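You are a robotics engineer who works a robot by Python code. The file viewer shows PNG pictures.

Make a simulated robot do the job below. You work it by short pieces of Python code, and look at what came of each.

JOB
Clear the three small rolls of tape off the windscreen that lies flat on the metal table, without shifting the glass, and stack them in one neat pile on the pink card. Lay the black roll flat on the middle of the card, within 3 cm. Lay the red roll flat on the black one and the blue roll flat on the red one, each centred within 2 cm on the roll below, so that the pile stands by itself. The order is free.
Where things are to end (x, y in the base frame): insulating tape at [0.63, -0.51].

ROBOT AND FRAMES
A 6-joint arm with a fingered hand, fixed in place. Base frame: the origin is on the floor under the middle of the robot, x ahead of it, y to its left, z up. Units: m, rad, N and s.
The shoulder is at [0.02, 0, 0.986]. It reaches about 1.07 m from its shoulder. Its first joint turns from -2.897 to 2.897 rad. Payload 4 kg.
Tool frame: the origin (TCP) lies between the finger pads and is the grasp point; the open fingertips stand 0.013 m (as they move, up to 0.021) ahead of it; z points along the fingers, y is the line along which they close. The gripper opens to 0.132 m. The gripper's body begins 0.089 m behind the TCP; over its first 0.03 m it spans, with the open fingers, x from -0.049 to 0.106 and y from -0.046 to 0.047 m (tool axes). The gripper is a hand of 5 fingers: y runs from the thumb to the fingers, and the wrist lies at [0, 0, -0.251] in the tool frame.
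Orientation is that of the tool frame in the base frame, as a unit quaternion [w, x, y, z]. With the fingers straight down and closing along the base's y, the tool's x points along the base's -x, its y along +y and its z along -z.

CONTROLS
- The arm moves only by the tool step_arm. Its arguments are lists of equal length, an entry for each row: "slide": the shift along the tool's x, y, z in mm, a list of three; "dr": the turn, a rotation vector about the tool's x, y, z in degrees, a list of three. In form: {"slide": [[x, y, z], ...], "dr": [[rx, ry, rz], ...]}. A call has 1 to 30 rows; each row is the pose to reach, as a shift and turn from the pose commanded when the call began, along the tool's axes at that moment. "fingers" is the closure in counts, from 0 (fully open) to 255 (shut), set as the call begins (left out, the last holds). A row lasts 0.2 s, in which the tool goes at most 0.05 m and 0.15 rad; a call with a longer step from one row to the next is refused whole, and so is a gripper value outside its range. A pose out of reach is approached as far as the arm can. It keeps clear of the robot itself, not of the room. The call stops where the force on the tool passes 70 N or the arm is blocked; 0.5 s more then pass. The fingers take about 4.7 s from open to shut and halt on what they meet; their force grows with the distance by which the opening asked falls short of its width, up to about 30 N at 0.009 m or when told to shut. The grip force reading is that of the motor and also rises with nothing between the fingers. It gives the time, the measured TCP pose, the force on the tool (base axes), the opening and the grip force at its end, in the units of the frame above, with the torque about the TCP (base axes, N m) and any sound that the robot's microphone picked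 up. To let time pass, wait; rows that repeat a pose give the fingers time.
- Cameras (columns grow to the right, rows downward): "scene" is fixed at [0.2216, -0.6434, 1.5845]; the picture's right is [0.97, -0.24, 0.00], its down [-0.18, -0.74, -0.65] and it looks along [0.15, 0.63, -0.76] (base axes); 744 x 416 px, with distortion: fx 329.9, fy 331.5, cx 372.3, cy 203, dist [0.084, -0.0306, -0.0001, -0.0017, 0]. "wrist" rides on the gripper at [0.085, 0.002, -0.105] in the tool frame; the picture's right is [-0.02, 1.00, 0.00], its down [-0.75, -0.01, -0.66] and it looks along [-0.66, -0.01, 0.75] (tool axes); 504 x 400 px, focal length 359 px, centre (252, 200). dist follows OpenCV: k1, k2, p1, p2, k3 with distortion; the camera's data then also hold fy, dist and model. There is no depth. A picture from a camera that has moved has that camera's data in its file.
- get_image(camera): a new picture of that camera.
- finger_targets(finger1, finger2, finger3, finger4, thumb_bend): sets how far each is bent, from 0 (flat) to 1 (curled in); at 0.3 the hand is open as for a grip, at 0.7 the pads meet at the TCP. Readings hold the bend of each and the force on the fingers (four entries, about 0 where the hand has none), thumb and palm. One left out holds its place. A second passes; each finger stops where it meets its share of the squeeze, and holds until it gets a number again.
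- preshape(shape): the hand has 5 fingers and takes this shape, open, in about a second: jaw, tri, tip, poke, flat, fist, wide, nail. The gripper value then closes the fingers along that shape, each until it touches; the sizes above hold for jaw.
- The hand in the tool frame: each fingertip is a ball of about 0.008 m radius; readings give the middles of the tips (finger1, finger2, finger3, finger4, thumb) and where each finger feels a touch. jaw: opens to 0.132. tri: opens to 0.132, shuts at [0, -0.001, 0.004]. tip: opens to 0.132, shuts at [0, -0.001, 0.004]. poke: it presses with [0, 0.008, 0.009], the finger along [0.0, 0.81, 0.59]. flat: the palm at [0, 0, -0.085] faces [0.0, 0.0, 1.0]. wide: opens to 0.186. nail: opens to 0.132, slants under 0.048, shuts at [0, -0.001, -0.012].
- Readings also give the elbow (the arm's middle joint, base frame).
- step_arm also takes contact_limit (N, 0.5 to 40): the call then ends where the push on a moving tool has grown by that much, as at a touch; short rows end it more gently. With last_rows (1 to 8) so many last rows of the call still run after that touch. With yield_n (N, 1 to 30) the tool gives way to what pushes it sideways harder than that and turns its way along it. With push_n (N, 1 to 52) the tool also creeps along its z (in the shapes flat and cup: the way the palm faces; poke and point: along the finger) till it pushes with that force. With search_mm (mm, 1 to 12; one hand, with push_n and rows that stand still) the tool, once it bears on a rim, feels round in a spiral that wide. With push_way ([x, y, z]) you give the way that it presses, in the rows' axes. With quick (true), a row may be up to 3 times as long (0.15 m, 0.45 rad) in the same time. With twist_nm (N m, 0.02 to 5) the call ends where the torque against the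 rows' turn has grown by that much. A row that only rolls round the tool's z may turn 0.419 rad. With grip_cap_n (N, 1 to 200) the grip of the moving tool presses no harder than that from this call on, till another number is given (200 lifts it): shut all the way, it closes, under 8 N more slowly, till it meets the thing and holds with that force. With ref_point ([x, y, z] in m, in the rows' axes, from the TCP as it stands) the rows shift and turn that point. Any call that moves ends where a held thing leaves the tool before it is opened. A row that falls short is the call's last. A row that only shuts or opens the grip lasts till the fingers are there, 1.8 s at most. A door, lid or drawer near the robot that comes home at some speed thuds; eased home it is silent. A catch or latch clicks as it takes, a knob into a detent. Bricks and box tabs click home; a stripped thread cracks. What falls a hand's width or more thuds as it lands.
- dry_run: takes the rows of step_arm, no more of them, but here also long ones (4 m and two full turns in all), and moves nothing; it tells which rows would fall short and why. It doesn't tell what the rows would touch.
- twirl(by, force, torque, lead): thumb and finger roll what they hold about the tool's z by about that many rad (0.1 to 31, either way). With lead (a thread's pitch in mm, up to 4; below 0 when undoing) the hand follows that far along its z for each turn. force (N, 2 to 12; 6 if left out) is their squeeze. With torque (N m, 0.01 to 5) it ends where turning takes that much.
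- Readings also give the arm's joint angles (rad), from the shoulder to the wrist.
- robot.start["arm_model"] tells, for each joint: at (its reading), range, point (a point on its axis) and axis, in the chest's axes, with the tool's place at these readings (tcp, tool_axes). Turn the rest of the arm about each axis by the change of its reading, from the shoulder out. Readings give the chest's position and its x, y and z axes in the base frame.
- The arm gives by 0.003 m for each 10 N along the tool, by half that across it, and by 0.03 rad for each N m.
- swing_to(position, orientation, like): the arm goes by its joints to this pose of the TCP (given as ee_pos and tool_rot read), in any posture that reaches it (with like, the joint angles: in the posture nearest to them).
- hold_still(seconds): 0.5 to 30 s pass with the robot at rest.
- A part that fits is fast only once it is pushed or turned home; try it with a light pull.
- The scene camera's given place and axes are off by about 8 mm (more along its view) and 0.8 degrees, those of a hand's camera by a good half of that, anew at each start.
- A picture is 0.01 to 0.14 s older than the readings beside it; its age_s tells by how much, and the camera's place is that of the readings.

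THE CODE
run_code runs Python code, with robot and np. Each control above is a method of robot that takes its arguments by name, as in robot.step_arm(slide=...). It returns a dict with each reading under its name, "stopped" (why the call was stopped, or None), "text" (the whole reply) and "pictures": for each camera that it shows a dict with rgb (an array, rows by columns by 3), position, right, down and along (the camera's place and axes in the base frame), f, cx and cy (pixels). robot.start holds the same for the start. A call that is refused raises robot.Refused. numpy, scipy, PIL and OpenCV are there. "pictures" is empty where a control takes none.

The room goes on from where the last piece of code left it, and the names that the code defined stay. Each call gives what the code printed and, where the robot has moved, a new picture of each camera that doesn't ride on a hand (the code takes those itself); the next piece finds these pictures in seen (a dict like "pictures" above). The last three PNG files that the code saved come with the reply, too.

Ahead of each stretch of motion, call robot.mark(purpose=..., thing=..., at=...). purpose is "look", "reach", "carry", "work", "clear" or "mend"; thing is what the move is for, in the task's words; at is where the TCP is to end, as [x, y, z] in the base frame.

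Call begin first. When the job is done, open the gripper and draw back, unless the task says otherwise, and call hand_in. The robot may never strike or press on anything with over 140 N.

Request:
begin()

```text
The code runs in /workdir/runs/start0.
clock: 0.0
ee_pos: [0.3478, -0.304, 1.2565]
tool_rot: [-0.001, 0.001, 1.0, 0.0]
contact_force: [-0.4, -0.5, -0.2]
ft_torque: [-0.01, 0.03, -0.02]
finger_gap: 0.1321
gripper_force: 0.1
shape: jaw
bend: [0.3, 0.3, 0.3, 0.3, 0.3]
finger forces: [0.0, 0.1, 0.0, 0.1, 0.0, 0.1]
fingertips: [[0.0344, 0.0745, 0.0046], [0.0125, 0.0746, 0.0052], [-0.0125, 0.0746, 0.0047], [-0.035, 0.0746, 0.0053], [-0.0005, -0.0761, 0.0023]]
joint angles: [0.749, 0.126, 0.0, 1.342, -0.007, 1.676, -2.311]
elbow: [0.0906, -0.0653, 1.4322]
chest position: [0.0003, 0.0007, 0.9863]
chest axes: [[1.0, -0.0004, 0.0], [0.0004, 1.0, 0.0], [0.0, 0.0, 1.0]]
at 0 s; pictures: scene
```

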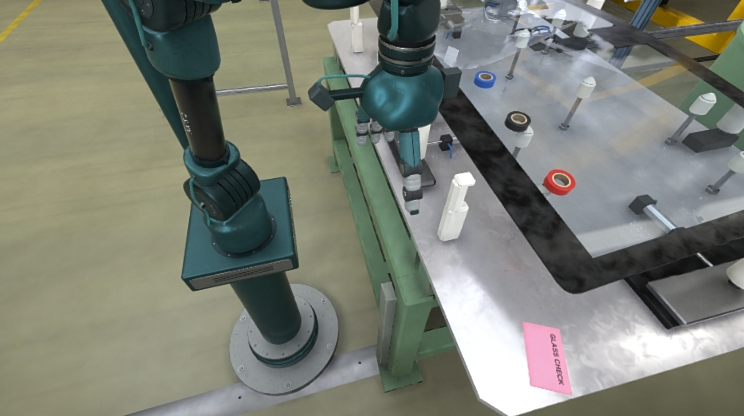

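```python
from PIL import Image
import cv2
print({k:(v if k not in('pictures',) else None) for k,v in robot.start.items()})
s=robot.get_image(camera='scene'); w=robot.get_image(camera='wrist')
for r in (s,w):
    for k,p in r['pictures'].items():
        print(k,{a:b for a,b in p.items() if a!='rgb'})
S0=s['pictures']['scene']; W0=w['pictures']['wrist']
Image.fromarray(S0['rgb']).resize((1860,1040),Image.LANCZOS).save('s0.png')
Image.fromarray(W0['rgb']).resize((1008,800),Image.LANCZOS).save('w0.png')
```

```text
{'stopped': None, 'text': 'clock: 0.0\nee_pos: [0.3478, -0.304, 1.2565]\ntool_rot: [-0.001, 0.001, 1.0, 0.0]\ncontact_force: [-0.4, -0.5, -0.2]\nft_torque: [-0.01, 0.03, -0.02]\nfinger_gap: 0.1321\ngripper_force: 0.1\nshape: jaw\nbend: [0.3, 0.3, 0.3, 0.3, 0.3]\nfinger forces: [0.0, 0.1, 0.0, 0.1, 0.0, 0.1]\nfingertips: [[0.0344, 0.0745, 0.0046], [0.0125, 0.0746, 0.0052], [-0.0125, 0.0746, 0.0047], [-0.035, 0.0746, 0.0053], [-0.0005, -0.0761, 0.0023]]\njoint angles: [0.749, 0.126, 0.0, 1.342, -0.007, 1.676, -2.311]\nelbow: [0.0906, -0.0653, 1.4322]\nchest position: [0.0003, 0.0007, 0.9863]\nchest axes: [[1.0, -0.0004, 0.0], [0.0004, 1.0, 0.0], [0.0, 0.0, 1.0]]', 'clock': 0.0, 'ee_pos': [0.3478, -0.304, 1.2565], 'tool_rot': [-0.001, 0.001, 1.0, 0.0], 'contact_force': [-0.4, -0.5, -0.2], 'ft_torque': [-0.01, 0.03, -0.02], 'finger_gap': 0.1321, 'gripper_force': 0.1, 'shape': 'jaw', 'bend': [0.3, 0.3, 0.3, 0.3, 0.3], 'finger forces': [0.0, 0.1, 0.0, 0.1, 0.0, 0.1], 'fingertips': [[0.0344, 0.0745, 0.0046], [0.0125, 0.0746, 0.0052], [-0.0125, 0.0746, 0.0047], [-0.035, 0.0746, 0.0053], [-0.0005, -0.0761, 0.0023]], 'joint angles': [0.749, 0.126, 0.0, 1.342, -0.007, 1.676, -2.311], 'elbow': [0.0906, -0.0653, 1.4322], 'chest position': [0.0003, 0.0007, 0.9863], 'chest axes':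 [[1.0, -0.0004, 0.0], [0.0004, 1.0, 0.0], [0.0, 0.0, 1.0]], 'pictures': None, 'arm_model': {'at': [0.74857, 0.12514, 0.0, 1.34146, -0.00768, 1.67517, -2.31116], 'range': [[-2.86234, 2.86234], [-1.46608, 2.05949], [0.0, 0.0], [0.03491, 2.56563], [-1.46608, 1.46608], [-2.00713, 2.00713], [-3.00197, 3.00197]], 'point': [[0.02, 0.0, -0.1761], [0.02, 0.0, 0.0], [0.0325, -0.0116, 0.1354], [0.0909, -0.0659, 0.4461], [0.2869, -0.248, 0.5147], [0.3486, -0.3044, 0.5234], [0.3486, -0.3044, 0.4534]], 'axis': [[0.0, 0.0, -1.0], [0.6806, 0.7326, 0.0], [0.0, 0.0, 0.0], [0.6806, 0.7326, 0.0], [0.0762, -0.0708, -0.9946], [0.675, 0.7378, -0.0008], [-0.0006, -0.0005, -1.0]], 'slides': [False, False, False, False, False, False, False], 'tcp': [0.3485, -0.3045, 0.2721], 'tool_axes': [[-1.0, 0.0005, 0.0006], [0.0005, 1.0, -0.0005], [-0.0006, -0.0005, -1.0]]}}
scene {'position': array([ 0.2216, -0.6434,  1.5845]), 'right': array([ 0.9719, -0.2355,  0.    ]), 'down': array([-0.1789, -0.7383, -0.6503]), 'along': array([ 0.1532,  0.632 , -0.7597]), 'f': 329.9, 'cx': 372.3, 'cy': 203.0, 'fy': 331.5, 'dist': array([ 0.084 , -0.0306, -0.0001, -0.0017,  0.    ]), 'model': 'radial', 'age_s': 0.033}
wrist {'position': array([ 0.2627, -0.3027,  1.3609]), 'right': array([ 0.0206,  0.9998, -0.0016]), 'down': array([ 0.7534, -0.0145,  0.6574]), 'along': array([ 0.6571, -0.0148, -0.7536]), 'f': 359.3, 'cx': 252.0, 'cy': 200.0, 'age_s': 0.021}
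at 0 s; pictures: s0.png, w0.png
```

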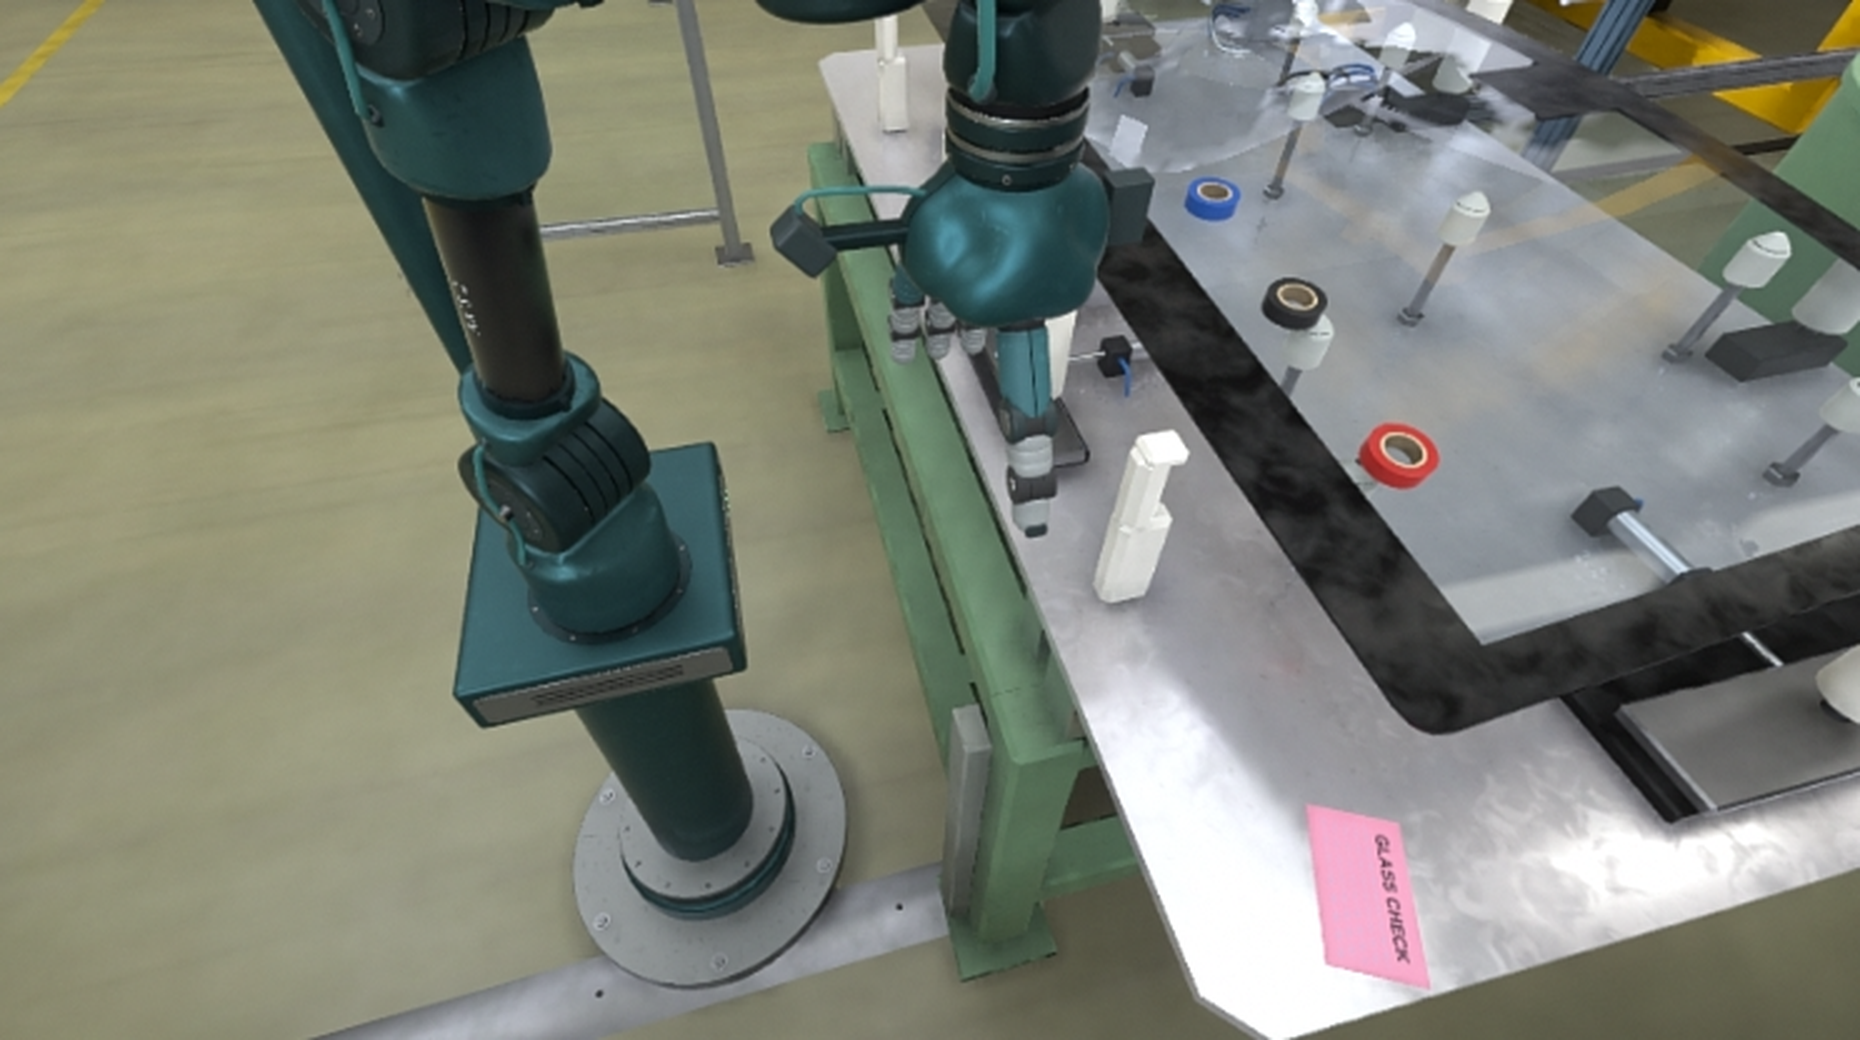

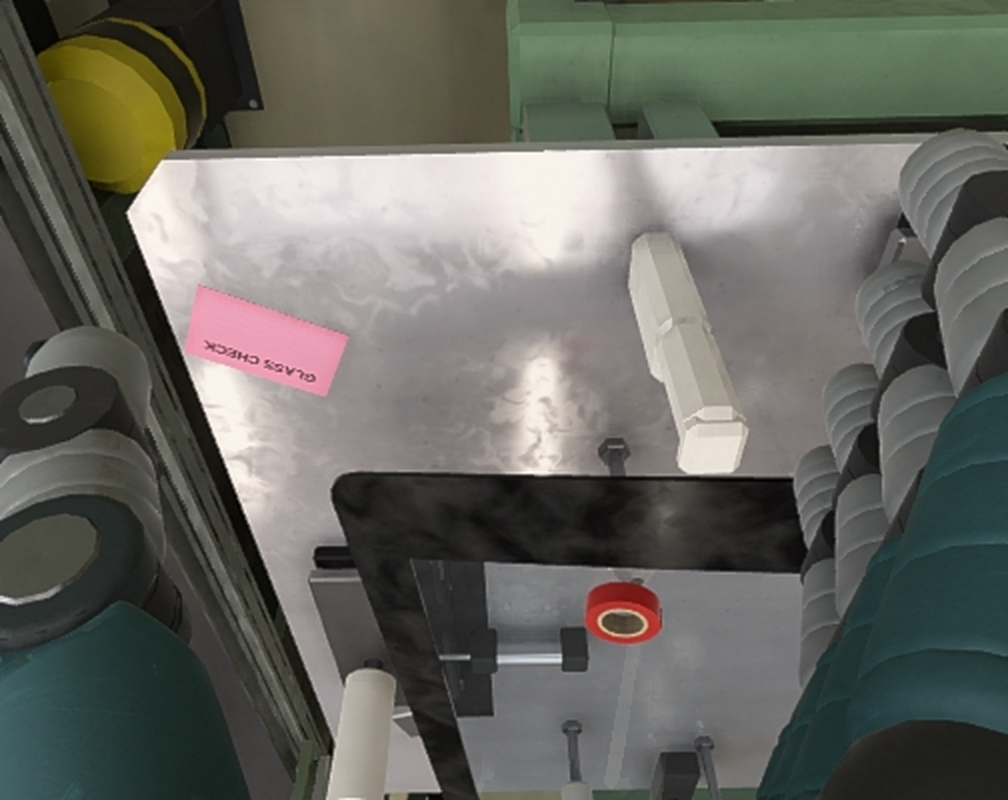

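```python
from scipy.spatial.transform import Rotation as Rot
def ray(P,u,v):
    if 'dist' in P:
        K=np.array([[P['f'],0,P['cx']],[0,P['fy'],P['cy']],[0,0,1]])
        x,y=cv2.undistortPoints(np.array([[[u,v]]],float),K,np.array(P['dist']))[0,0]
    else: x,y=(u-P['cx'])/P['f'],(v-P['cy'])/P['f']
    d=np.array(P['right'])*x+np.array(P['down'])*y+np.array(P['along'])
    return np.array(P['position']),d/np.linalg.norm(d)
def proj(P,X):
    X=np.atleast_2d(X)-np.array(P['position'])
    c=np.stack([X@P['right'],X@P['down'],X@P['along']],1)
    K=np.array([[P['f'],0,P['cx']],[0,P.get('fy',P['f']),P['cy']],[0,0,1]])
    return cv2.projectPoints(c,np.zeros(3),np.zeros(3),K,np.array(P.get('dist',np.zeros(5)),float))[0][:,0]
def tri(rs):
    A=np.zeros((3,3));b=np.zeros(3)
    for o,d in rs:
        M=np.eye(3)-np.outer(d,d);A+=M;b+=M@o
    X=np.linalg.solve(A,b)
    return X,[float(np.linalg.norm(np.cross(X-o,d))) for o,d in rs]
def atz(P,u,v,z):
    o,d=ray(P,u,v);return o+d*(z-o[2])/d[2]
def crop(P,u0,v0,u1,v1,k):
    return Image.fromarray(P['rgb'][v0:v1,u0:u1]).resize(((u1-u0)*k,(v1-v0)*k),Image.BICUBIC)
np.set_printoptions(precision=4,suppress=True)
sc=lambda u,v:((u+.5)/2.5-.5,(v+.5)/2.5-.5)
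wc=lambda u,v:((u+.5)/2-.5,(v+.5)/2-.5)
for n,a,b in [('c1',(1307,805),(349,336)),('c2',(1398,822),(327,397)),('c3',(1431,989),(185,353)),('c4',(1326,963),(199,285)),('red',(1403,449),(624,622)),('post',(1161,445),(712,447)),('glassin',(1482,643),(411,559))]:
    print(n,tri([ray(S0,*sc(*a)),ray(W0,*wc(*b))]))
crop(S0,460,55,600,210,7).save('a.png')
crop(W0,270,270,350,340,10).save('b.png')
```

```text
c1 (array([ 0.6121, -0.4444,  0.8636]), [0.007415074482012773, 0.007415074482012947])
c2 (array([ 0.6768, -0.4744,  0.8671]), [0.007388543511271468, 0.007388543511271582])
c3 (array([ 0.6274, -0.5884,  0.8643]), [0.006932298009431778, 0.006932298009431621])
c4 (array([ 0.5612, -0.5565,  0.8627]), [0.006567932976017483, 0.006567932976017523])
red (array([ 0.7616, -0.2228,  1.0475]), [0.005265069435967386, 0.005265069435967267])
post (array([ 0.533 , -0.2001,  1.0847]), [0.004785176482316611, 0.004785176482316694])
glassin (array([ 0.7431, -0.3926,  0.9979]), [0.006090497045199509, 0.006090497045199244])
at 0 s; pictures: a.png, b.png
```

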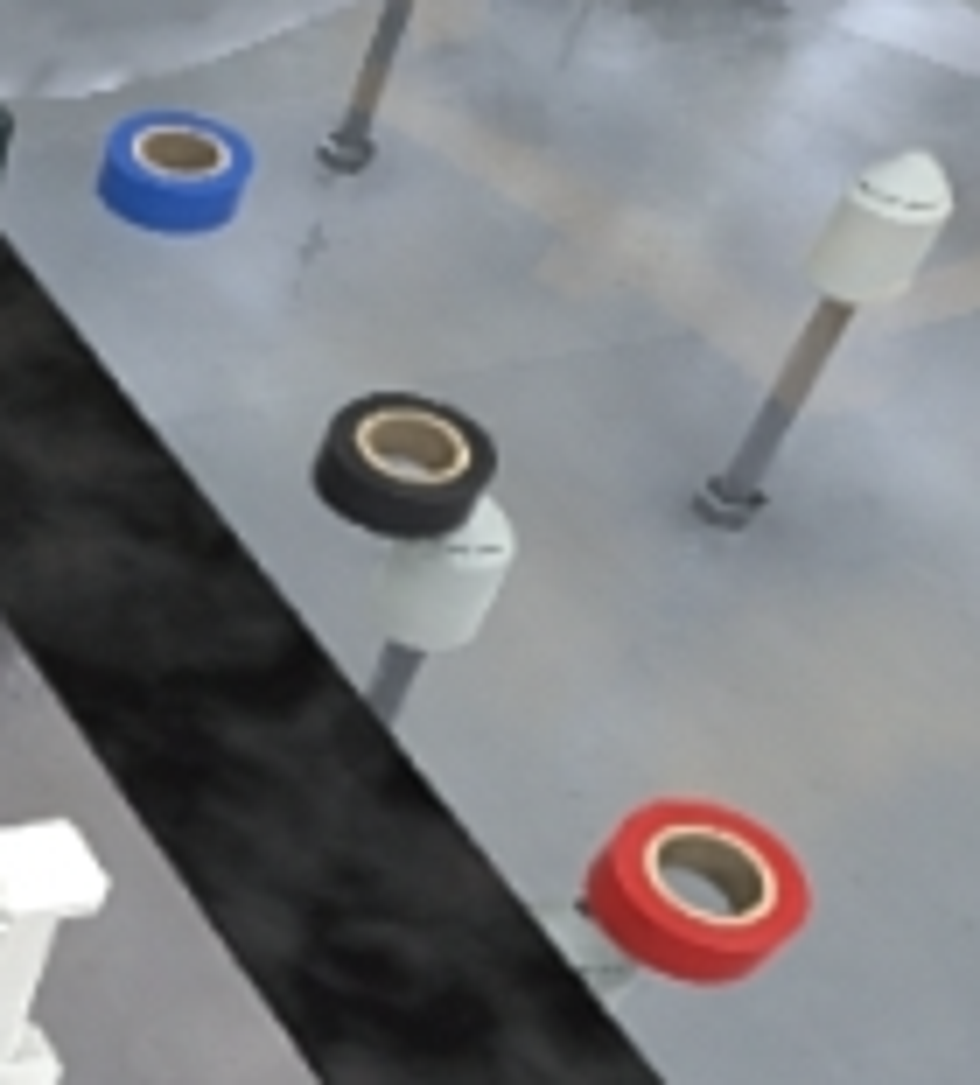

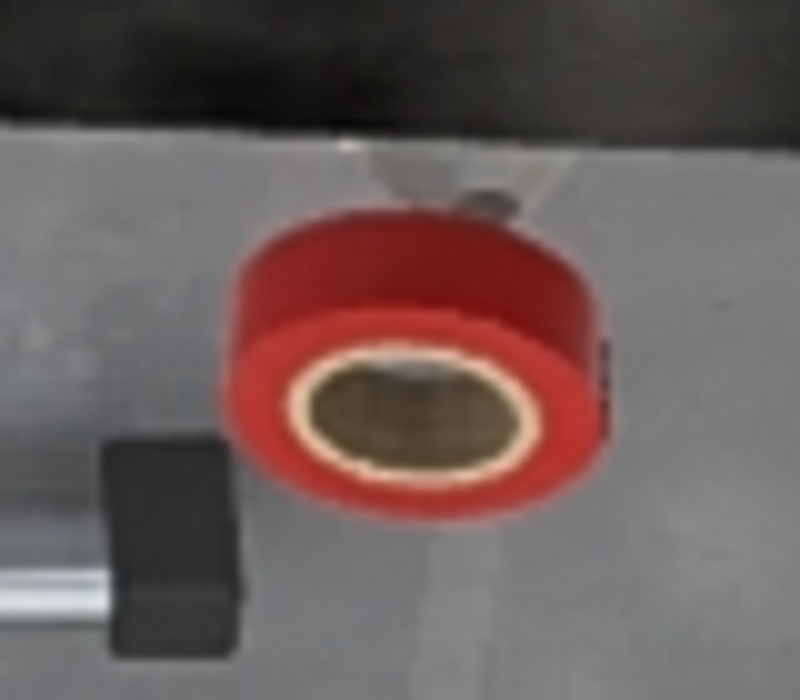

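```python
for n,a,b in [('corner',(1425,732),(340,478)),('corner2',(1410,722),(355,472)),('corner3',(1445,733),(331,492))]:
    print(n,tri([ray(S0,*sc(*a)),ray(W0,*wc(*b))]))
cr=lambda u,v,u0,v0,k:((u+.5)/k-.5+u0,(v+.5)/k-.5+v0)
for n,c,l,r in [('blue',(181,151),(107,148),(254,158)),('black',(413,446),(330,440),(497,458)),('red',(710,873),(610,860),(811,895))]:
    for z in (1.03,1.0475,1.06,1.075):
        C=atz(S0,*cr(*c,460,55,7),z)
        print(n,z,C,np.linalg.norm(atz(S0,*cr(*l,460,55,7),z)-atz(S0,*cr(*r,460,55,7),z)))
# fingertip check
def TR(r):
    q=r['tool_rot'];return np.array(r['ee_pos']),Rot.from_quat([q[1],q[2],q[3],q[0]]).as_matrix()
p,R=TR(robot.start)
tips=np.array(robot.start['fingertips'])@R.T+p
print(proj(S0,tips),proj(W0,tips))
from PIL import ImageDraw
def overlay(P,pts,box,k,name,col=(255,255,0)):
    im=crop(P,*box,k);d=ImageDraw.Draw(im)
    for u,v in proj(P,pts):
        x=(u-box[0]+.5)*k-.5;y=(v-box[1]+.5)*k-.5
        d.ellipse([x-1.5,y-1.5,x+1.5,y+1.5],fill=col)
    im.save(name)
overlay(S0,tips,(300,40,480,230),5,'a.png')
overlay(W0,tips,(0,0,504,400),2,'b.png')
```

```text
corner (array([ 0.6703, -0.4427,  0.9738]), [0.006248376614227223, 0.006248376614227289])
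corner2 (array([ 0.6676, -0.4312,  0.9698]), [0.006595824521895259, 0.006595824521895147])
corner3 (array([ 0.678 , -0.4495,  0.9819]), [0.0058176913045005834, 0.0058176913045005])
blue 1.03 [0.8114 0.2497 1.03  ] 0.06495743064290448
blue 1.0475 [0.7927 0.2215 1.0475] 0.06290737647473343
blue 1.06 [0.7794 0.2014 1.06  ] 0.0614430520688969
blue 1.075 [0.7635 0.1772 1.075 ] 0.05968586278189316
black 1.03 [0.7997 0.021  1.03  ] 0.06227288108732679
black 1.0475 [0.7815 0.     1.0475] 0.06030755120630212
black 1.06 [ 0.7685 -0.015   1.06  ] 0.058903744148427244
black 1.075 [ 0.7528 -0.0329  1.075 ] 0.05721917567897751
red 1.03 [ 0.7731 -0.2151  1.03  ] 0.06009753245985151
red 1.0475 [ 0.7557 -0.2286  1.0475] 0.0582008565030482
red 1.06 [ 0.7432 -0.2382  1.06  ] 0.05684608796247459
red 1.075 [ 0.7283 -0.2498  1.075 ] 0.055220365713786
[[367.1815 136.365 ]
 [380.4476 134.6332]
 [395.4252 132.106 ]
 [408.7032 130.3708]
 [418.4069 201.2988]] [[485.8811  92.0621]
 [460.3865 149.1527]
 [438.4707 202.0656]
 [421.6837 238.8334]
 [ 55.1169 187.867 ]]
at 0 s; pictures: a.png, b.png
```

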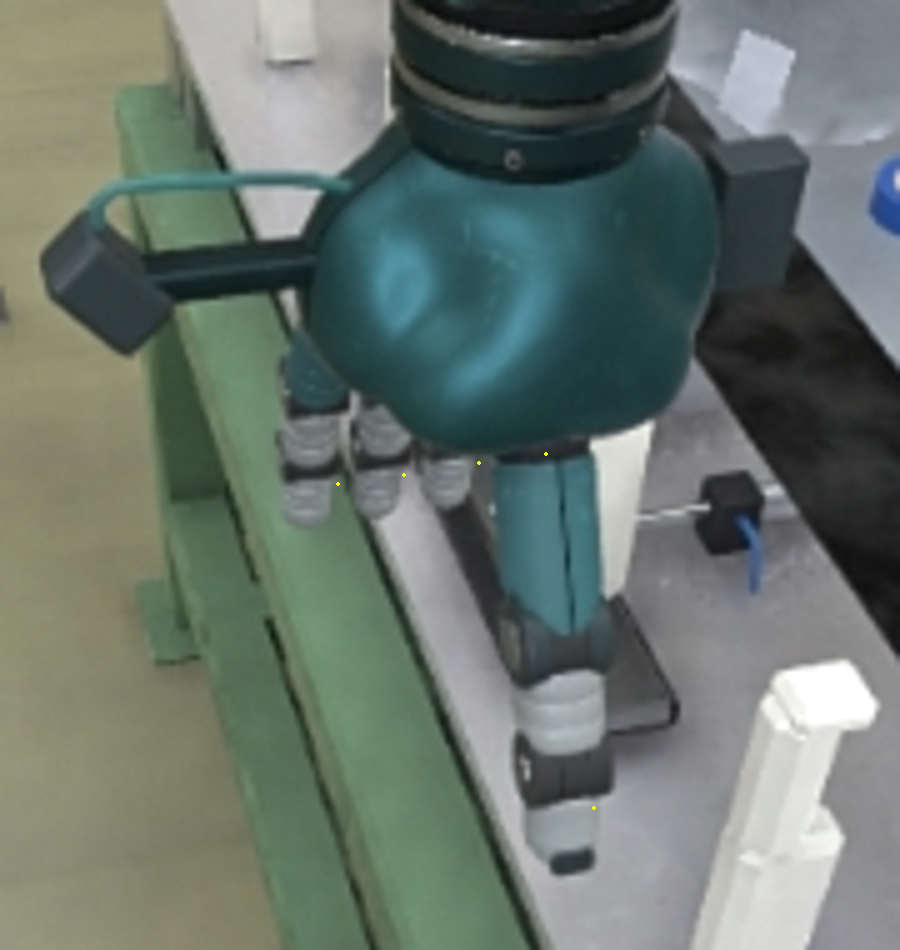

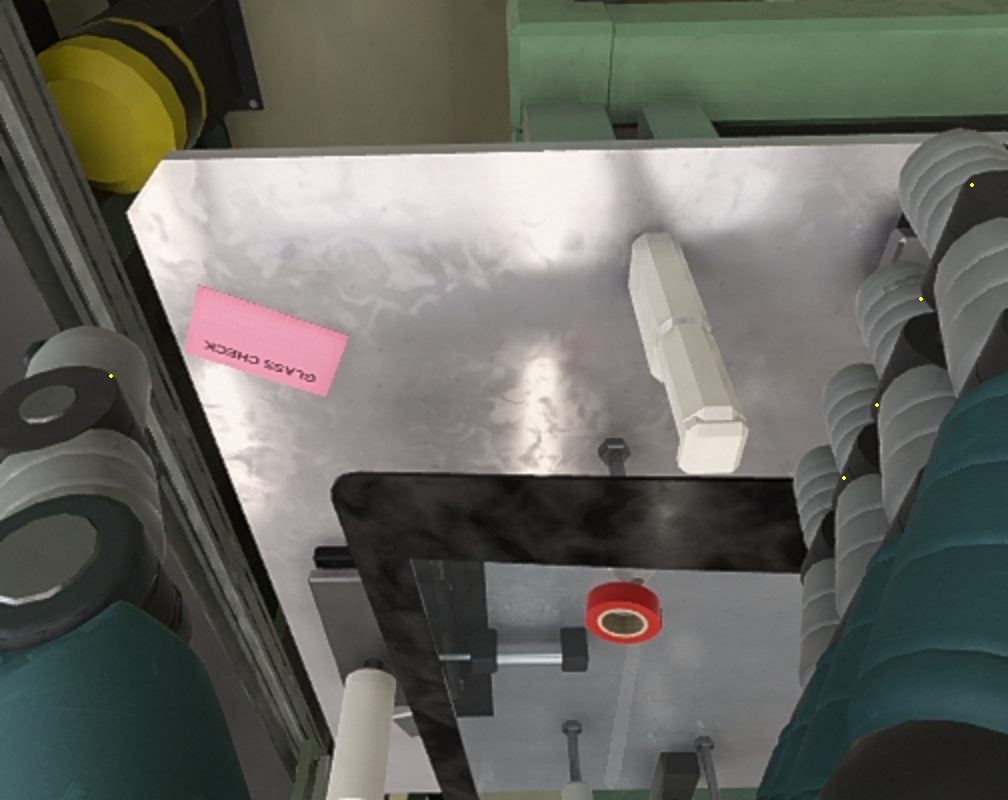

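```python
from scipy.optimize import least_squares
AM=robot.start['arm_model']; CH=np.array([0,0,0.986])
def fk(q,all=False):
    R=np.eye(3);t=np.zeros(3);pts=[]
    for i in range(7):
        a=np.array(AM['axis'][i]);p=np.array(AM['point'][i])
        pts.append(R@p+t+CH)
        if np.linalg.norm(a)<.5: continue
        Ri=Rot.from_rotvec(a/np.linalg.norm(a)*(q[i]-AM['at'][i])).as_matrix()
        t=R@(p-Ri@p)+t;R=R@Ri
    out=(R@np.array(AM['tcp'])+t+CH,R@np.array(AM['tool_axes']).T)
    return out+(pts,) if all else out
q=np.array(AM['at'])
for e in (0.035,0.1,0.2,0.3,0.4,0.5,0.6):
    qq=q.copy();qq[3]=e;pts=fk(qq,True)[2];print(e,np.linalg.norm(pts[5]-pts[1]))
R0=np.diag([-1.,1,-1])
def Rt(yaw,lean,n=(0,0,1)):
    n=np.array(n,float);n/=np.linalg.norm(n)
    ax=np.cross([0,0,1],n);s=np.linalg.norm(ax)
    Rn=Rot.from_rotvec(ax/s*np.arcsin(s)).as_matrix() if s>1e-9 else np.eye(3)
    return Rn@Rot.from_euler('ZY',[yaw,-lean],degrees=True).as_matrix()@R0
SH=np.array([0.02,0,0.986])
def wd(p,R): return np.linalg.norm(np.array(p)-0.251*R[:,2]-SH)
for n,p in [('black',(0.778,-0.005,1.06)),('red',(0.762,-0.223,1.05)),('blue',(0.785,0.205,1.065))]:
    yaw=np.degrees(np.arctan2(p[1],p[0]-.02))
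    for dz in (0,0.04,0.10):
        print(n,dz,[round(wd(np.array(p)+[0,0,dz],Rt(yaw,l)),3) for l in (0,5,10,15,20,25,30)])
```

```text
0.035 0.8132471851791448
0.1 0.814991366081621
0.2 0.8160174154457217
0.3 0.8150326523145671
0.4 0.812039642795467
0.5 0.8070461892409299
0.6 0.8000653195693285
black 0 [np.float64(0.825), np.float64(0.804), np.float64(0.783), np.float64(0.762), np.float64(0.74), np.float64(0.718), np.float64(0.696)]
black 0.04 [np.float64(0.841), np.float64(0.821), np.float64(0.801), np.float64(0.779), np.float64(0.758), np.float64(0.736), np.float64(0.714)]
black 0.1 [np.float64(0.869), np.float64(0.85), np.float64(0.829), np.float64(0.809), np.float64(0.787), np.float64(0.766), np.float64(0.744)]
red 0 [np.float64(0.836), np.float64(0.816), np.float64(0.795), np.float64(0.773), np.float64(0.751), np.float64(0.729), np.float64(0.708)]
red 0.04 [np.float64(0.852), np.float64(0.832), np.float64(0.811), np.float64(0.79), np.float64(0.768), np.float64(0.746), np.float64(0.724)]
red 0.1 [np.float64(0.879), np.float64(0.859), np.float64(0.839), np.float64(0.818), np.float64(0.797), np.float64(0.775), np.float64(0.753)]
blue 0 [np.float64(0.858), np.float64(0.837), np.float64(0.816), np.float64(0.795), np.float64(0.773), np.float64(0.751), np.float64(0.729)]
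blue 0.04 [np.float64(0.874), np.float64(0.854), np.float64(0.833), np.float64(0.812), np.float64(0.79), np.float64(0.768), np.float64(0.747)]
blue 0.1 [np.float64(0.901), np.float64(0.882), np.float64(0.861), np.float64(0.84), np.float64(0.819), np.float64(0.797), np.float64(0.775)]
at 0 s; pictures: none, as the robot has not moved
```

```python
def circ(c,n,r,N=72):
    n=n/np.linalg.norm(n);a=np.cross(n,[0,1,0]);a/=np.linalg.norm(a);b=np.cross(n,a)
    t=np.linspace(0,2*np.pi,N,endpoint=False)
    return c+r*(np.outer(np.cos(t),a)+np.outer(np.sin(t),b))
def nrm(m): 
    n=np.array([m[3],m[4],1.]);return n/np.linalg.norm(n)
# m: top centre xyz, nx, ny, Ro, Rcore, Rin, h
def rings(m):
    c=np.array(m[:3]);n=nrm(m);b=c-n*m[8]
    return [circ(c,n,m[5]),circ(c,n,m[6]),circ(c,n,m[7]),circ(b,n,m[5]),circ(b,n,m[7])]
def layers(P,m,box,sig,K):
    w,h=box[2]-box[0],box[3]-box[1]
    def fill(uv):
        im=np.zeros((h*K,w*K),np.uint8)
        uv=np.asarray(uv,float);c=uv.mean(0);d=uv-c;uv=uv-d/np.linalg.norm(d,axis=1)[:,None]*0.45/K
        cv2.fillPoly(im,[np.round((((uv-box[:2])+.5)*K-.5)*16).astype(np.int32)],1,shift=4);return im>0
    U=[proj(P,r) for r in rings(m)]
    to,tc,ti,bi=fill(U[0]),fill(U[1]),fill(U[2]),fill(U[4])
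    hull=fill(cv2.convexHull(np.vstack([U[0],U[3]]).astype(np.float32))[:,0])
    L=[to&~tc,tc&~ti,ti&~bi,hull&~to,ti&bi,~hull]
    return np.stack([cv2.GaussianBlur(cv2.resize(l.astype(np.float32),(w,h),interpolation=cv2.INTER_AREA),(0,0),sig) for l in L],-1)
def rbox(P,m,pad=5):
    U=np.vstack([proj(P,r) for r in rings(m)]);H,W=P['rgb'].shape[:2]
    return np.array([max(0,int(U[:,0].min())-pad),max(0,int(U[:,1].min())-pad),min(W,int(U[:,0].max())+pad+1),min(H,int(U[:,1].max())+pad+1)])
STEP=np.array([3e-4,3e-4,3e-4,.015,.015,2e-4,2e-4,2e-4,4e-4])
def fitroll(Ps,m,free,its=12,sig=0.7,masks=None):
    m=np.array(m,float)
    for it in range(its):
        Js=[];rs=[]
        for ip,P in enumerate(Ps):
            box=rbox(P,m);K=8 if box[2]-box[0]<70 else 4
            I=P['rgb'][box[1]:box[3],box[0]:box[2]].astype(float)
            L=layers(P,m,box,sig,K)
            sel=cv2.dilate((L[...,5]<.5).astype(np.uint8),np.ones((5,5)))>0
            if masks and masks[ip] is not None: sel&=masks[ip][box[1]:box[3],box[0]:box[2]]
            yy,xx=np.nonzero(sel);xx=(xx-xx.mean())/xx.std();yy=(yy-yy.mean())/yy.std()
            def des(L): 
                A=L[sel];B=A[:,[2,3,5]];return np.hstack([A,B*xx[:,None]*.3,B*yy[:,None]*.3])
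            A=des(L);Y=I[sel]
            C=np.linalg.solve(A.T@A+1e-2*np.eye(A.shape[1]),A.T@Y);r=Y-A@C
            wt=1/np.sqrt(1+(r**2).sum(1)/30**2)
            J=[]
            for i in free:
                d=np.zeros(9);d[i]=STEP[i]
                D=(des(layers(P,m+d,box,sig,K))-des(layers(P,m-d,box,sig,K)))@C/2
                D=D-A@np.linalg.solve(A.T@A+1e-2*np.eye(A.shape[1]),A.T@D)
                J.append((D*wt[:,None]).ravel())
            Js.append(np.array(J).T);rs.append((r*wt[:,None]).ravel())
        J=np.vstack(Js);r=np.concatenate(rs)
        H=J.T@J;dx=np.linalg.solve(H+1e-4*np.diag(np.diag(H)),J.T@r)
        m[free]+=np.clip(dx,-15,15)*STEP[free]
    return m,float(np.sqrt((r**2).mean()))
base=[0,0,0.03,0.019,0.0165,0.019]
mr_w=list(atz(W0,*cr(413,413,270,270,10),1.0475))+base
mr_s=list(atz(S0,*cr(710,873,460,55,7),1.0475))+base
mk_s=list(atz(S0,*cr(413,446,460,55,7),1.055))+base
mb_s=list(atz(S0,*cr(181,151,460,55,7),1.06))+base
res={}
for n,P,m in [('rw',W0,mr_w),('rs',S0,mr_s),('ks',S0,mk_s),('bs',S0,mb_s)]:
    res[n],e=fitroll([P],m,[0,1,3,4,5,6,7,8],20);print(n,res[n],e)
overlay(S0,np.vstack([np.vstack(rings(res[k]))[::2] for k in('rs','ks','bs')]),(460,55,600,210),7,'a.png')
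overlay(W0,np.vstack(rings(res['rw'])),(270,270,350,340),10,'b.png')
```

```text
rw [ 0.7717 -0.2205  1.0475 -0.0047 -0.1427  0.029   0.019   0.0171  0.0185] 7.418689141119437
rs [ 0.7554 -0.2287  1.0475  0.0067 -0.1457  0.0292  0.0189  0.0171  0.0184] 6.938839469525463
ks [ 0.7738 -0.0082  1.055   0.0084 -0.0841  0.0298  0.0197  0.0177  0.0195] 7.730000087932094
bs [ 0.7789  0.2012  1.06    0.0116 -0.0336  0.0302  0.0203  0.0177  0.0194] 6.017099150317613
at 0 s; pictures: a.png, b.png
```

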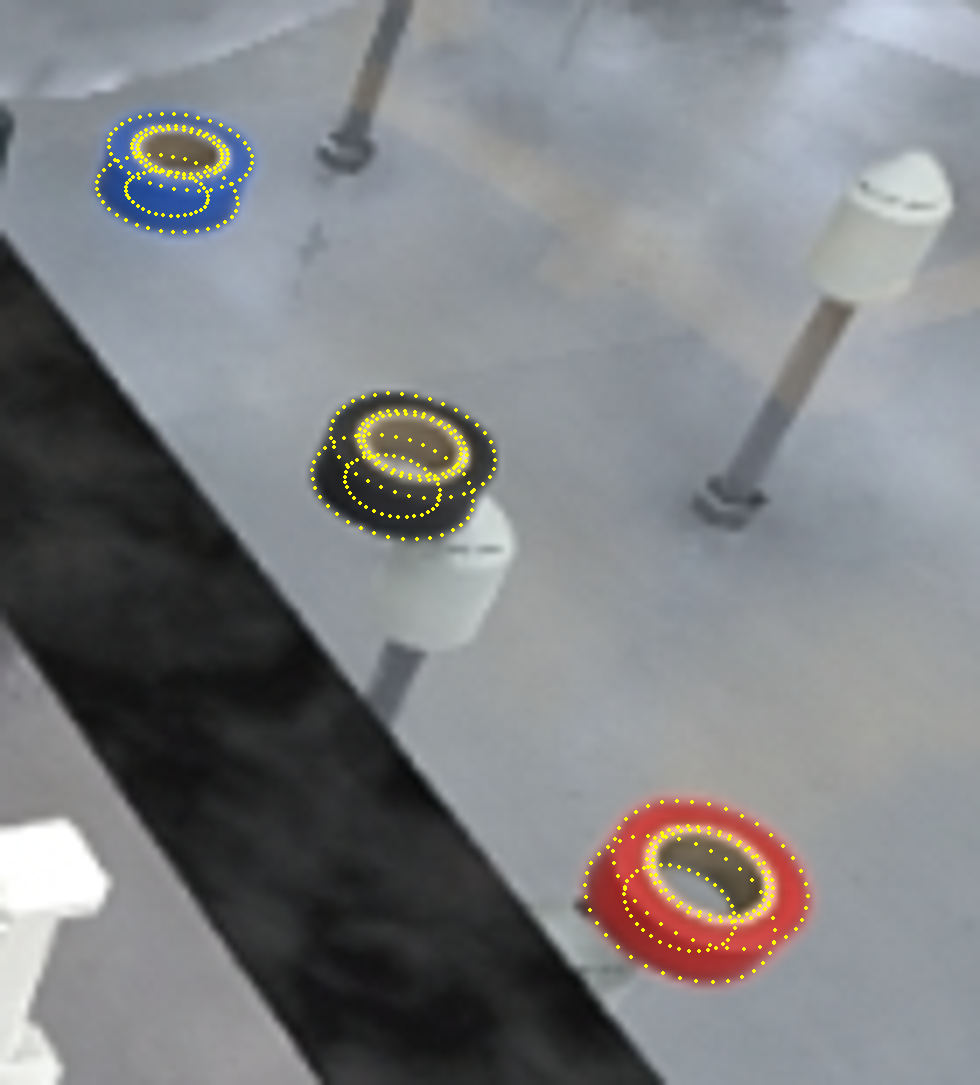

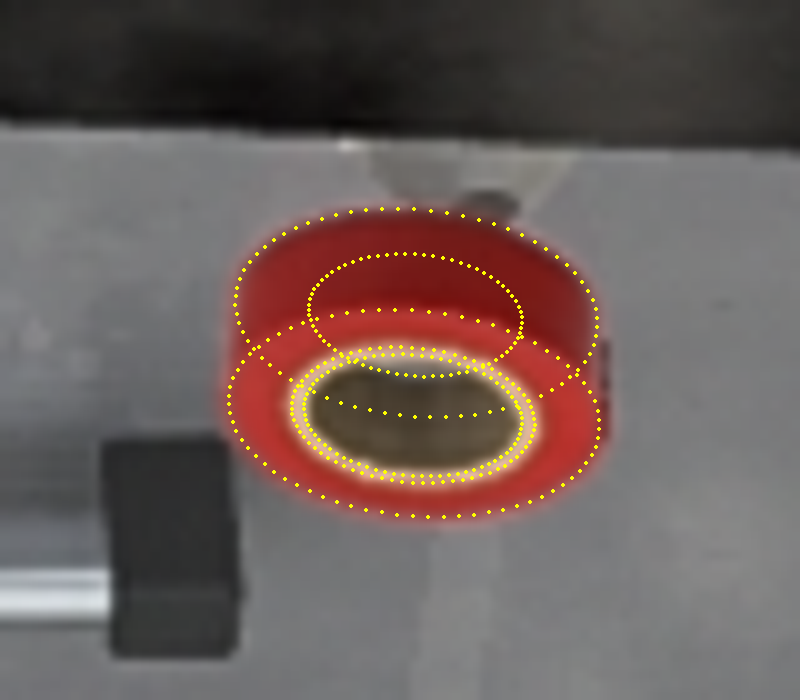

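```python
from scipy.spatial.transform import Slerp
from scipy.interpolate import BSpline
last=robot.start
def show(r):
    print('stopped',r['stopped'],'t',r.get('clock'));
    for k in ('ee_pos','tool_rot','contact_force','finger_gap','gripper_force','bend','finger forces','fingertips','joint angles'): print(' ',k,r.get(k))
def plan(p1,R1,vias=(),vmax=0.042,wmax=0.11,nmin=3,rot=(0,1),frm=None):
    p0,Rc=frm if frm is not None else TR(last)
    C=np.array([p0]+list(vias)+[p1],float);k=min(2,len(C)-1)
    kn=np.r_[np.zeros(k),np.linspace(0,1,len(C)-k+1),np.ones(k)]
    Q=BSpline(kn,C,k)(np.linspace(0,1,400));s=np.r_[0,np.cumsum(np.linalg.norm(np.diff(Q,axis=0),axis=1)+1e-12)];s/=s[-1]
    sl=Slerp([0,1],Rot.from_matrix([Rc,R1]))
    tt=np.linspace(0,1,401);a=0.3
    v=np.sin(np.clip(np.minimum(tt,1-tt)/a,0,1)*np.pi/2)**1.3+0.02;F=np.r_[0,np.cumsum((v[1:]+v[:-1])/2)];F/=F[-1]
    for N in range(nmin,31):
        f=np.interp(np.arange(N+1)/N,tt,F)
        Pp=np.stack([np.interp(f,s,Q[:,i]) for i in range(3)],1)
        g=np.clip((f-rot[0])/(rot[1]-rot[0]),0,1)
        if rot!=(0,1): g=g*g*(3-2*g)
        Rs=sl(g)
        if np.linalg.norm(np.diff(Pp,axis=0),axis=1).max()<=vmax and (Rs[:-1].inv()*Rs[1:]).magnitude().max()<=wmax: break
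    slide=((Pp[1:]-p0)@Rc*1000).round(2).tolist()
    dr=np.degrees((Rot.from_matrix(Rc).inv()*Rs[1:]).as_rotvec()).round(3).tolist()
    return dict(slide=slide,dr=dr),Pp,Rs.as_matrix()
def run(rows,**kw):
    global last
    r=robot.step_arm(**rows,**kw);last=r;show(r);return r
WP=[(W0,robot.start)]
def wpic(name='w.png'):
    P=robot.get_image(camera='wrist')['pictures']['wrist'];WP.append((P,last))
    Image.fromarray(P['rgb']).resize((1008,800),Image.LANCZOS).save(name);return P
nk=(0,-0.085,1)
Rk=Rt(0,12,nk)
pre=np.array([0.735,-0.028,1.16])
rows,Pp,Rs=plan(pre,Rk,vias=[(0.58,-0.10,1.25)])
print(len(rows['slide']),max(wd(a,b) for a,b in zip(Pp,Rs)))
d=robot.dry_run(**rows);print(d['text'])
robot.mark(purpose='reach',thing='black roll of tape',at=[0.768,-0.02,1.073])
last=robot.preshape(shape='tri');print(last['text'])
```

```text
16 0.7854660777532608
every row is in reach
fingertips at the last pose, as now bent (base frame): [[0.702, 0.047, 1.156], [0.725, 0.046, 1.16], [0.748, 0.046, 1.165], [0.77, 0.046, 1.17], [0.736, -0.103, 1.152]]
clock: 0.9
ee_pos: [0.348, -0.3038, 1.2565]
tool_rot: [-0.001, 0.0, 1.0, 0.0]
contact_force: [0.0, -0.4, -0.7]
ft_torque: [-0.03, 0.02, 0.03]
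finger_gap: 0.1322
gripper_force: 0.1
shape: tri
bend: [0.07, 0.3, 0.3, 0.07, 0.27]
finger forces: [0.1, 0.1, 0.1, 0.0, 0.0, 0.0]
fingertips: [[0.0347, 0.0955, -0.0073], [0.0125, 0.0746, 0.0052], [-0.0125, 0.0746, 0.0047], [-0.0346, 0.0956, -0.0074], [-0.0005, -0.0761, 0.0023]]
joint angles: [0.749, 0.126, 0.0, 1.342, -0.007, 1.676, -2.311]
elbow: [0.0906, -0.0653, 1.4322]
chest position: [0.0003, 0.0007, 0.9863]
chest axes: [[1.0, 0.0, 0.0], [0.0, 1.0, 0.0], [0.0, 0.0, 1.0]]
at 1 s; pictures: scene
```

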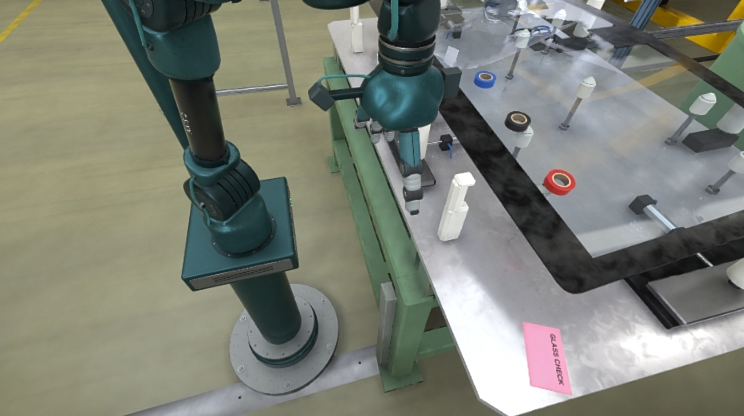

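```python
for n,uv in [('box top near right',(1153,178)),('box top near left',(1112,182)),('box bottom',(1142,240)),('post base',(1045,400)),('post1 base',(1120,590)),('far post base',(893,125)),('plate',(1085,462))]:
    print(n,[atz(S0,*sc(*uv),z).round(3).tolist() for z in (0.865,1.05,1.1,1.15,1.2,1.3,1.4)])
print(Pp)
P=wpic()
crop(seen['scene'],340,0,500,210,5).save('a.png')
```

```text
box top near right [[0.907, 0.581, 0.865], [0.73, 0.266, 1.05], [0.683, 0.181, 1.1], [0.635, 0.096, 1.15], [0.588, 0.011, 1.2], [0.492, -0.159, 1.3], [0.397, -0.329, 1.4]]
box top near left [[0.835, 0.587, 0.865], [0.677, 0.27, 1.05], [0.635, 0.185, 1.1], [0.592, 0.099, 1.15], [0.549, 0.014, 1.2], [0.464, -0.157, 1.3], [0.379, -0.328, 1.4]]
box bottom [[0.816, 0.411, 0.865], [0.663, 0.14, 1.05], [0.622, 0.067, 1.1], [0.58, -0.007, 1.15], [0.539, -0.08, 1.2], [0.457, -0.226, 1.3], [0.374, -0.373, 1.4]]
post base [[0.552, 0.098, 0.865], [0.467, -0.092, 1.05], [0.444, -0.144, 1.1], [0.421, -0.195, 1.15], [0.398, -0.247, 1.2], [0.352, -0.35, 1.3], [0.306, -0.453, 1.4]]
post1 base [[0.533, -0.201, 0.865], [0.453, -0.315, 1.05], [0.432, -0.346, 1.1], [0.41, -0.377, 1.15], [0.388, -0.407, 1.2], [0.345, -0.469, 1.3], [0.302, -0.53, 1.4]]
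far post base [[0.517, 0.875, 0.865], [0.441, 0.484, 1.05], [0.42, 0.379, 1.1], [0.4, 0.273, 1.15], [0.379, 0.168, 1.2], [0.338, -0.043, 1.3], [0.297, -0.254, 1.4]]
plate [[0.563, -0.018, 0.865], [0.475, -0.178, 1.05], [0.452, -0.222, 1.1], [0.428, -0.265, 1.15], [0.404, -0.309, 1.2], [0.357, -0.396, 1.3], [0.309, -0.483, 1.4]]
[[ 0.3478 -0.304   1.2565]
 [ 0.3514 -0.3008  1.2564]
 [ 0.3633 -0.2905  1.256 ]
 [ 0.3838 -0.2728  1.255 ]
 [ 0.4111 -0.2496  1.2531]
 [ 0.4419 -0.2241  1.2501]
 [ 0.4734 -0.1988  1.2461]
 [ 0.5052 -0.1741  1.241 ]
 [ 0.5372 -0.15    1.2346]
 [ 0.5695 -0.1267  1.2269]
 [ 0.6021 -0.1044  1.2176]
 [ 0.6349 -0.0832  1.2065]
 [ 0.6674 -0.0635  1.1937]
 [ 0.6965 -0.0473  1.1805]
 [ 0.7184 -0.036   1.1693]
 [ 0.7311 -0.0298  1.1622]
 [ 0.735  -0.028   1.16  ]]
at 1 s; pictures: w.png, a.png
```

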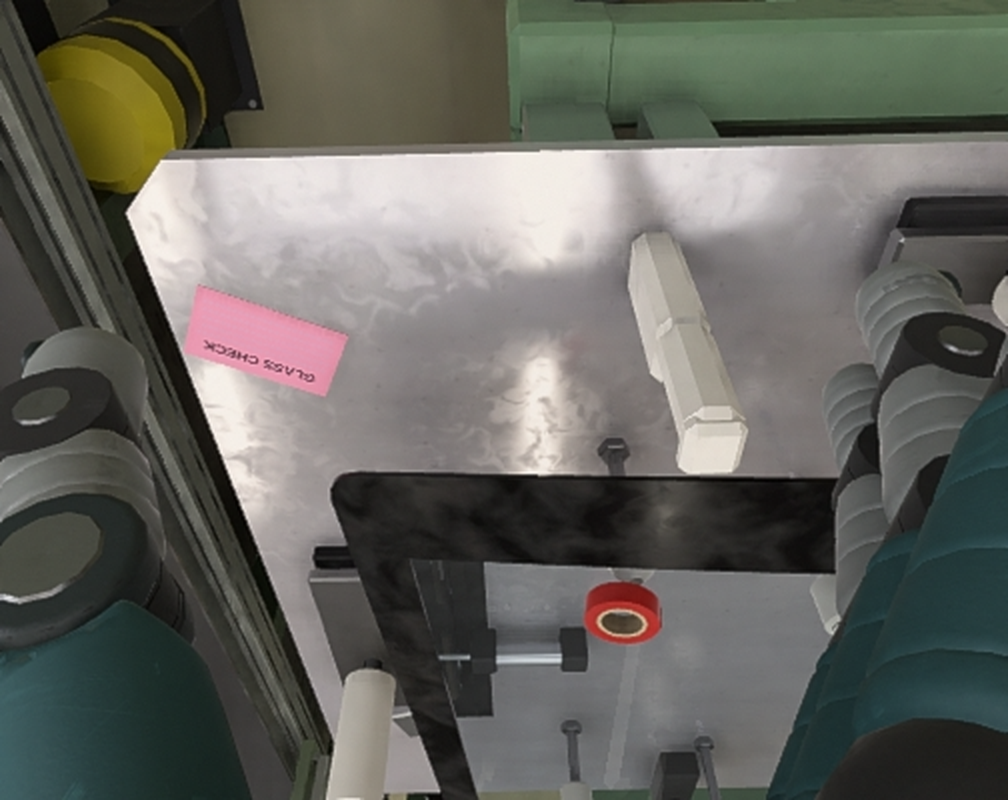

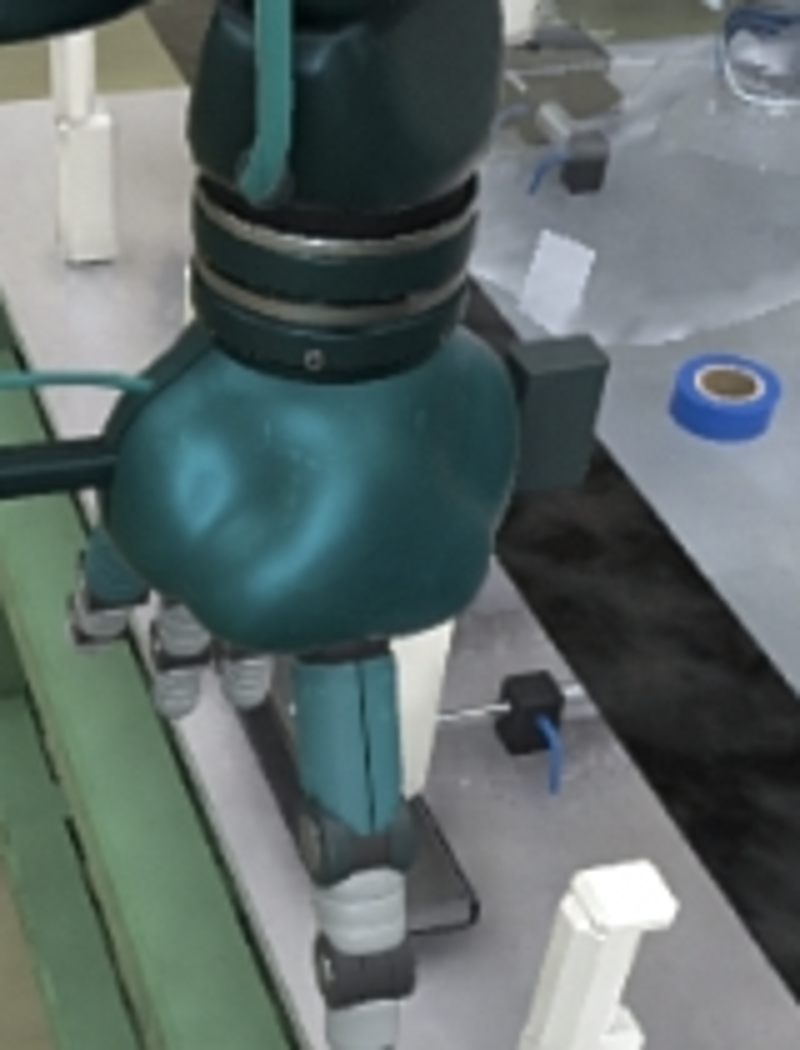

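```python
rows,Pp,Rs=plan(pre,Rk,vias=[(0.68,-0.19,1.25)])
print(len(rows['slide']),max(wd(a,b) for a,b in zip(Pp,Rs)))
d=robot.dry_run(**rows);print(d['text'])
if 'every row' in d['text']:
    run(rows,fingers=70)
    W1=wpic()
```

```text
16 0.79004371257325
every row is in reach
fingertips at the last pose, as now bent (base frame): [[0.7, 0.067, 1.169], [0.725, 0.045, 1.16], [0.749, 0.045, 1.165], [0.769, 0.065, 1.184], [0.736, -0.104, 1.152]]
stopped None t 4.5
  ee_pos [0.7361, -0.0283, 1.1611]
  tool_rot [0.105, 0.006, 0.994, 0.041]
  contact_force [0.1, 0.4, 0.1]
  finger_gap 0.0956
  gripper_force 0.0
  bend [0.02, 0.41, 0.41, 0.02, 0.41]
  finger forces [0.0, 0.0, 0.0, 0.0, 0.0, 0.0]
  fingertips [[0.0351, 0.1028, -0.0119], [0.012, 0.0549, 0.0052], [-0.0128, 0.0552, 0.0052], [-0.0352, 0.102, -0.0124], [-0.0003, -0.0584, 0.003]]
  joint angles [-0.016, 0.805, 0.0, 0.476, 0.787, 1.681, -2.32]
at 5 s; pictures: scene, w.png
```

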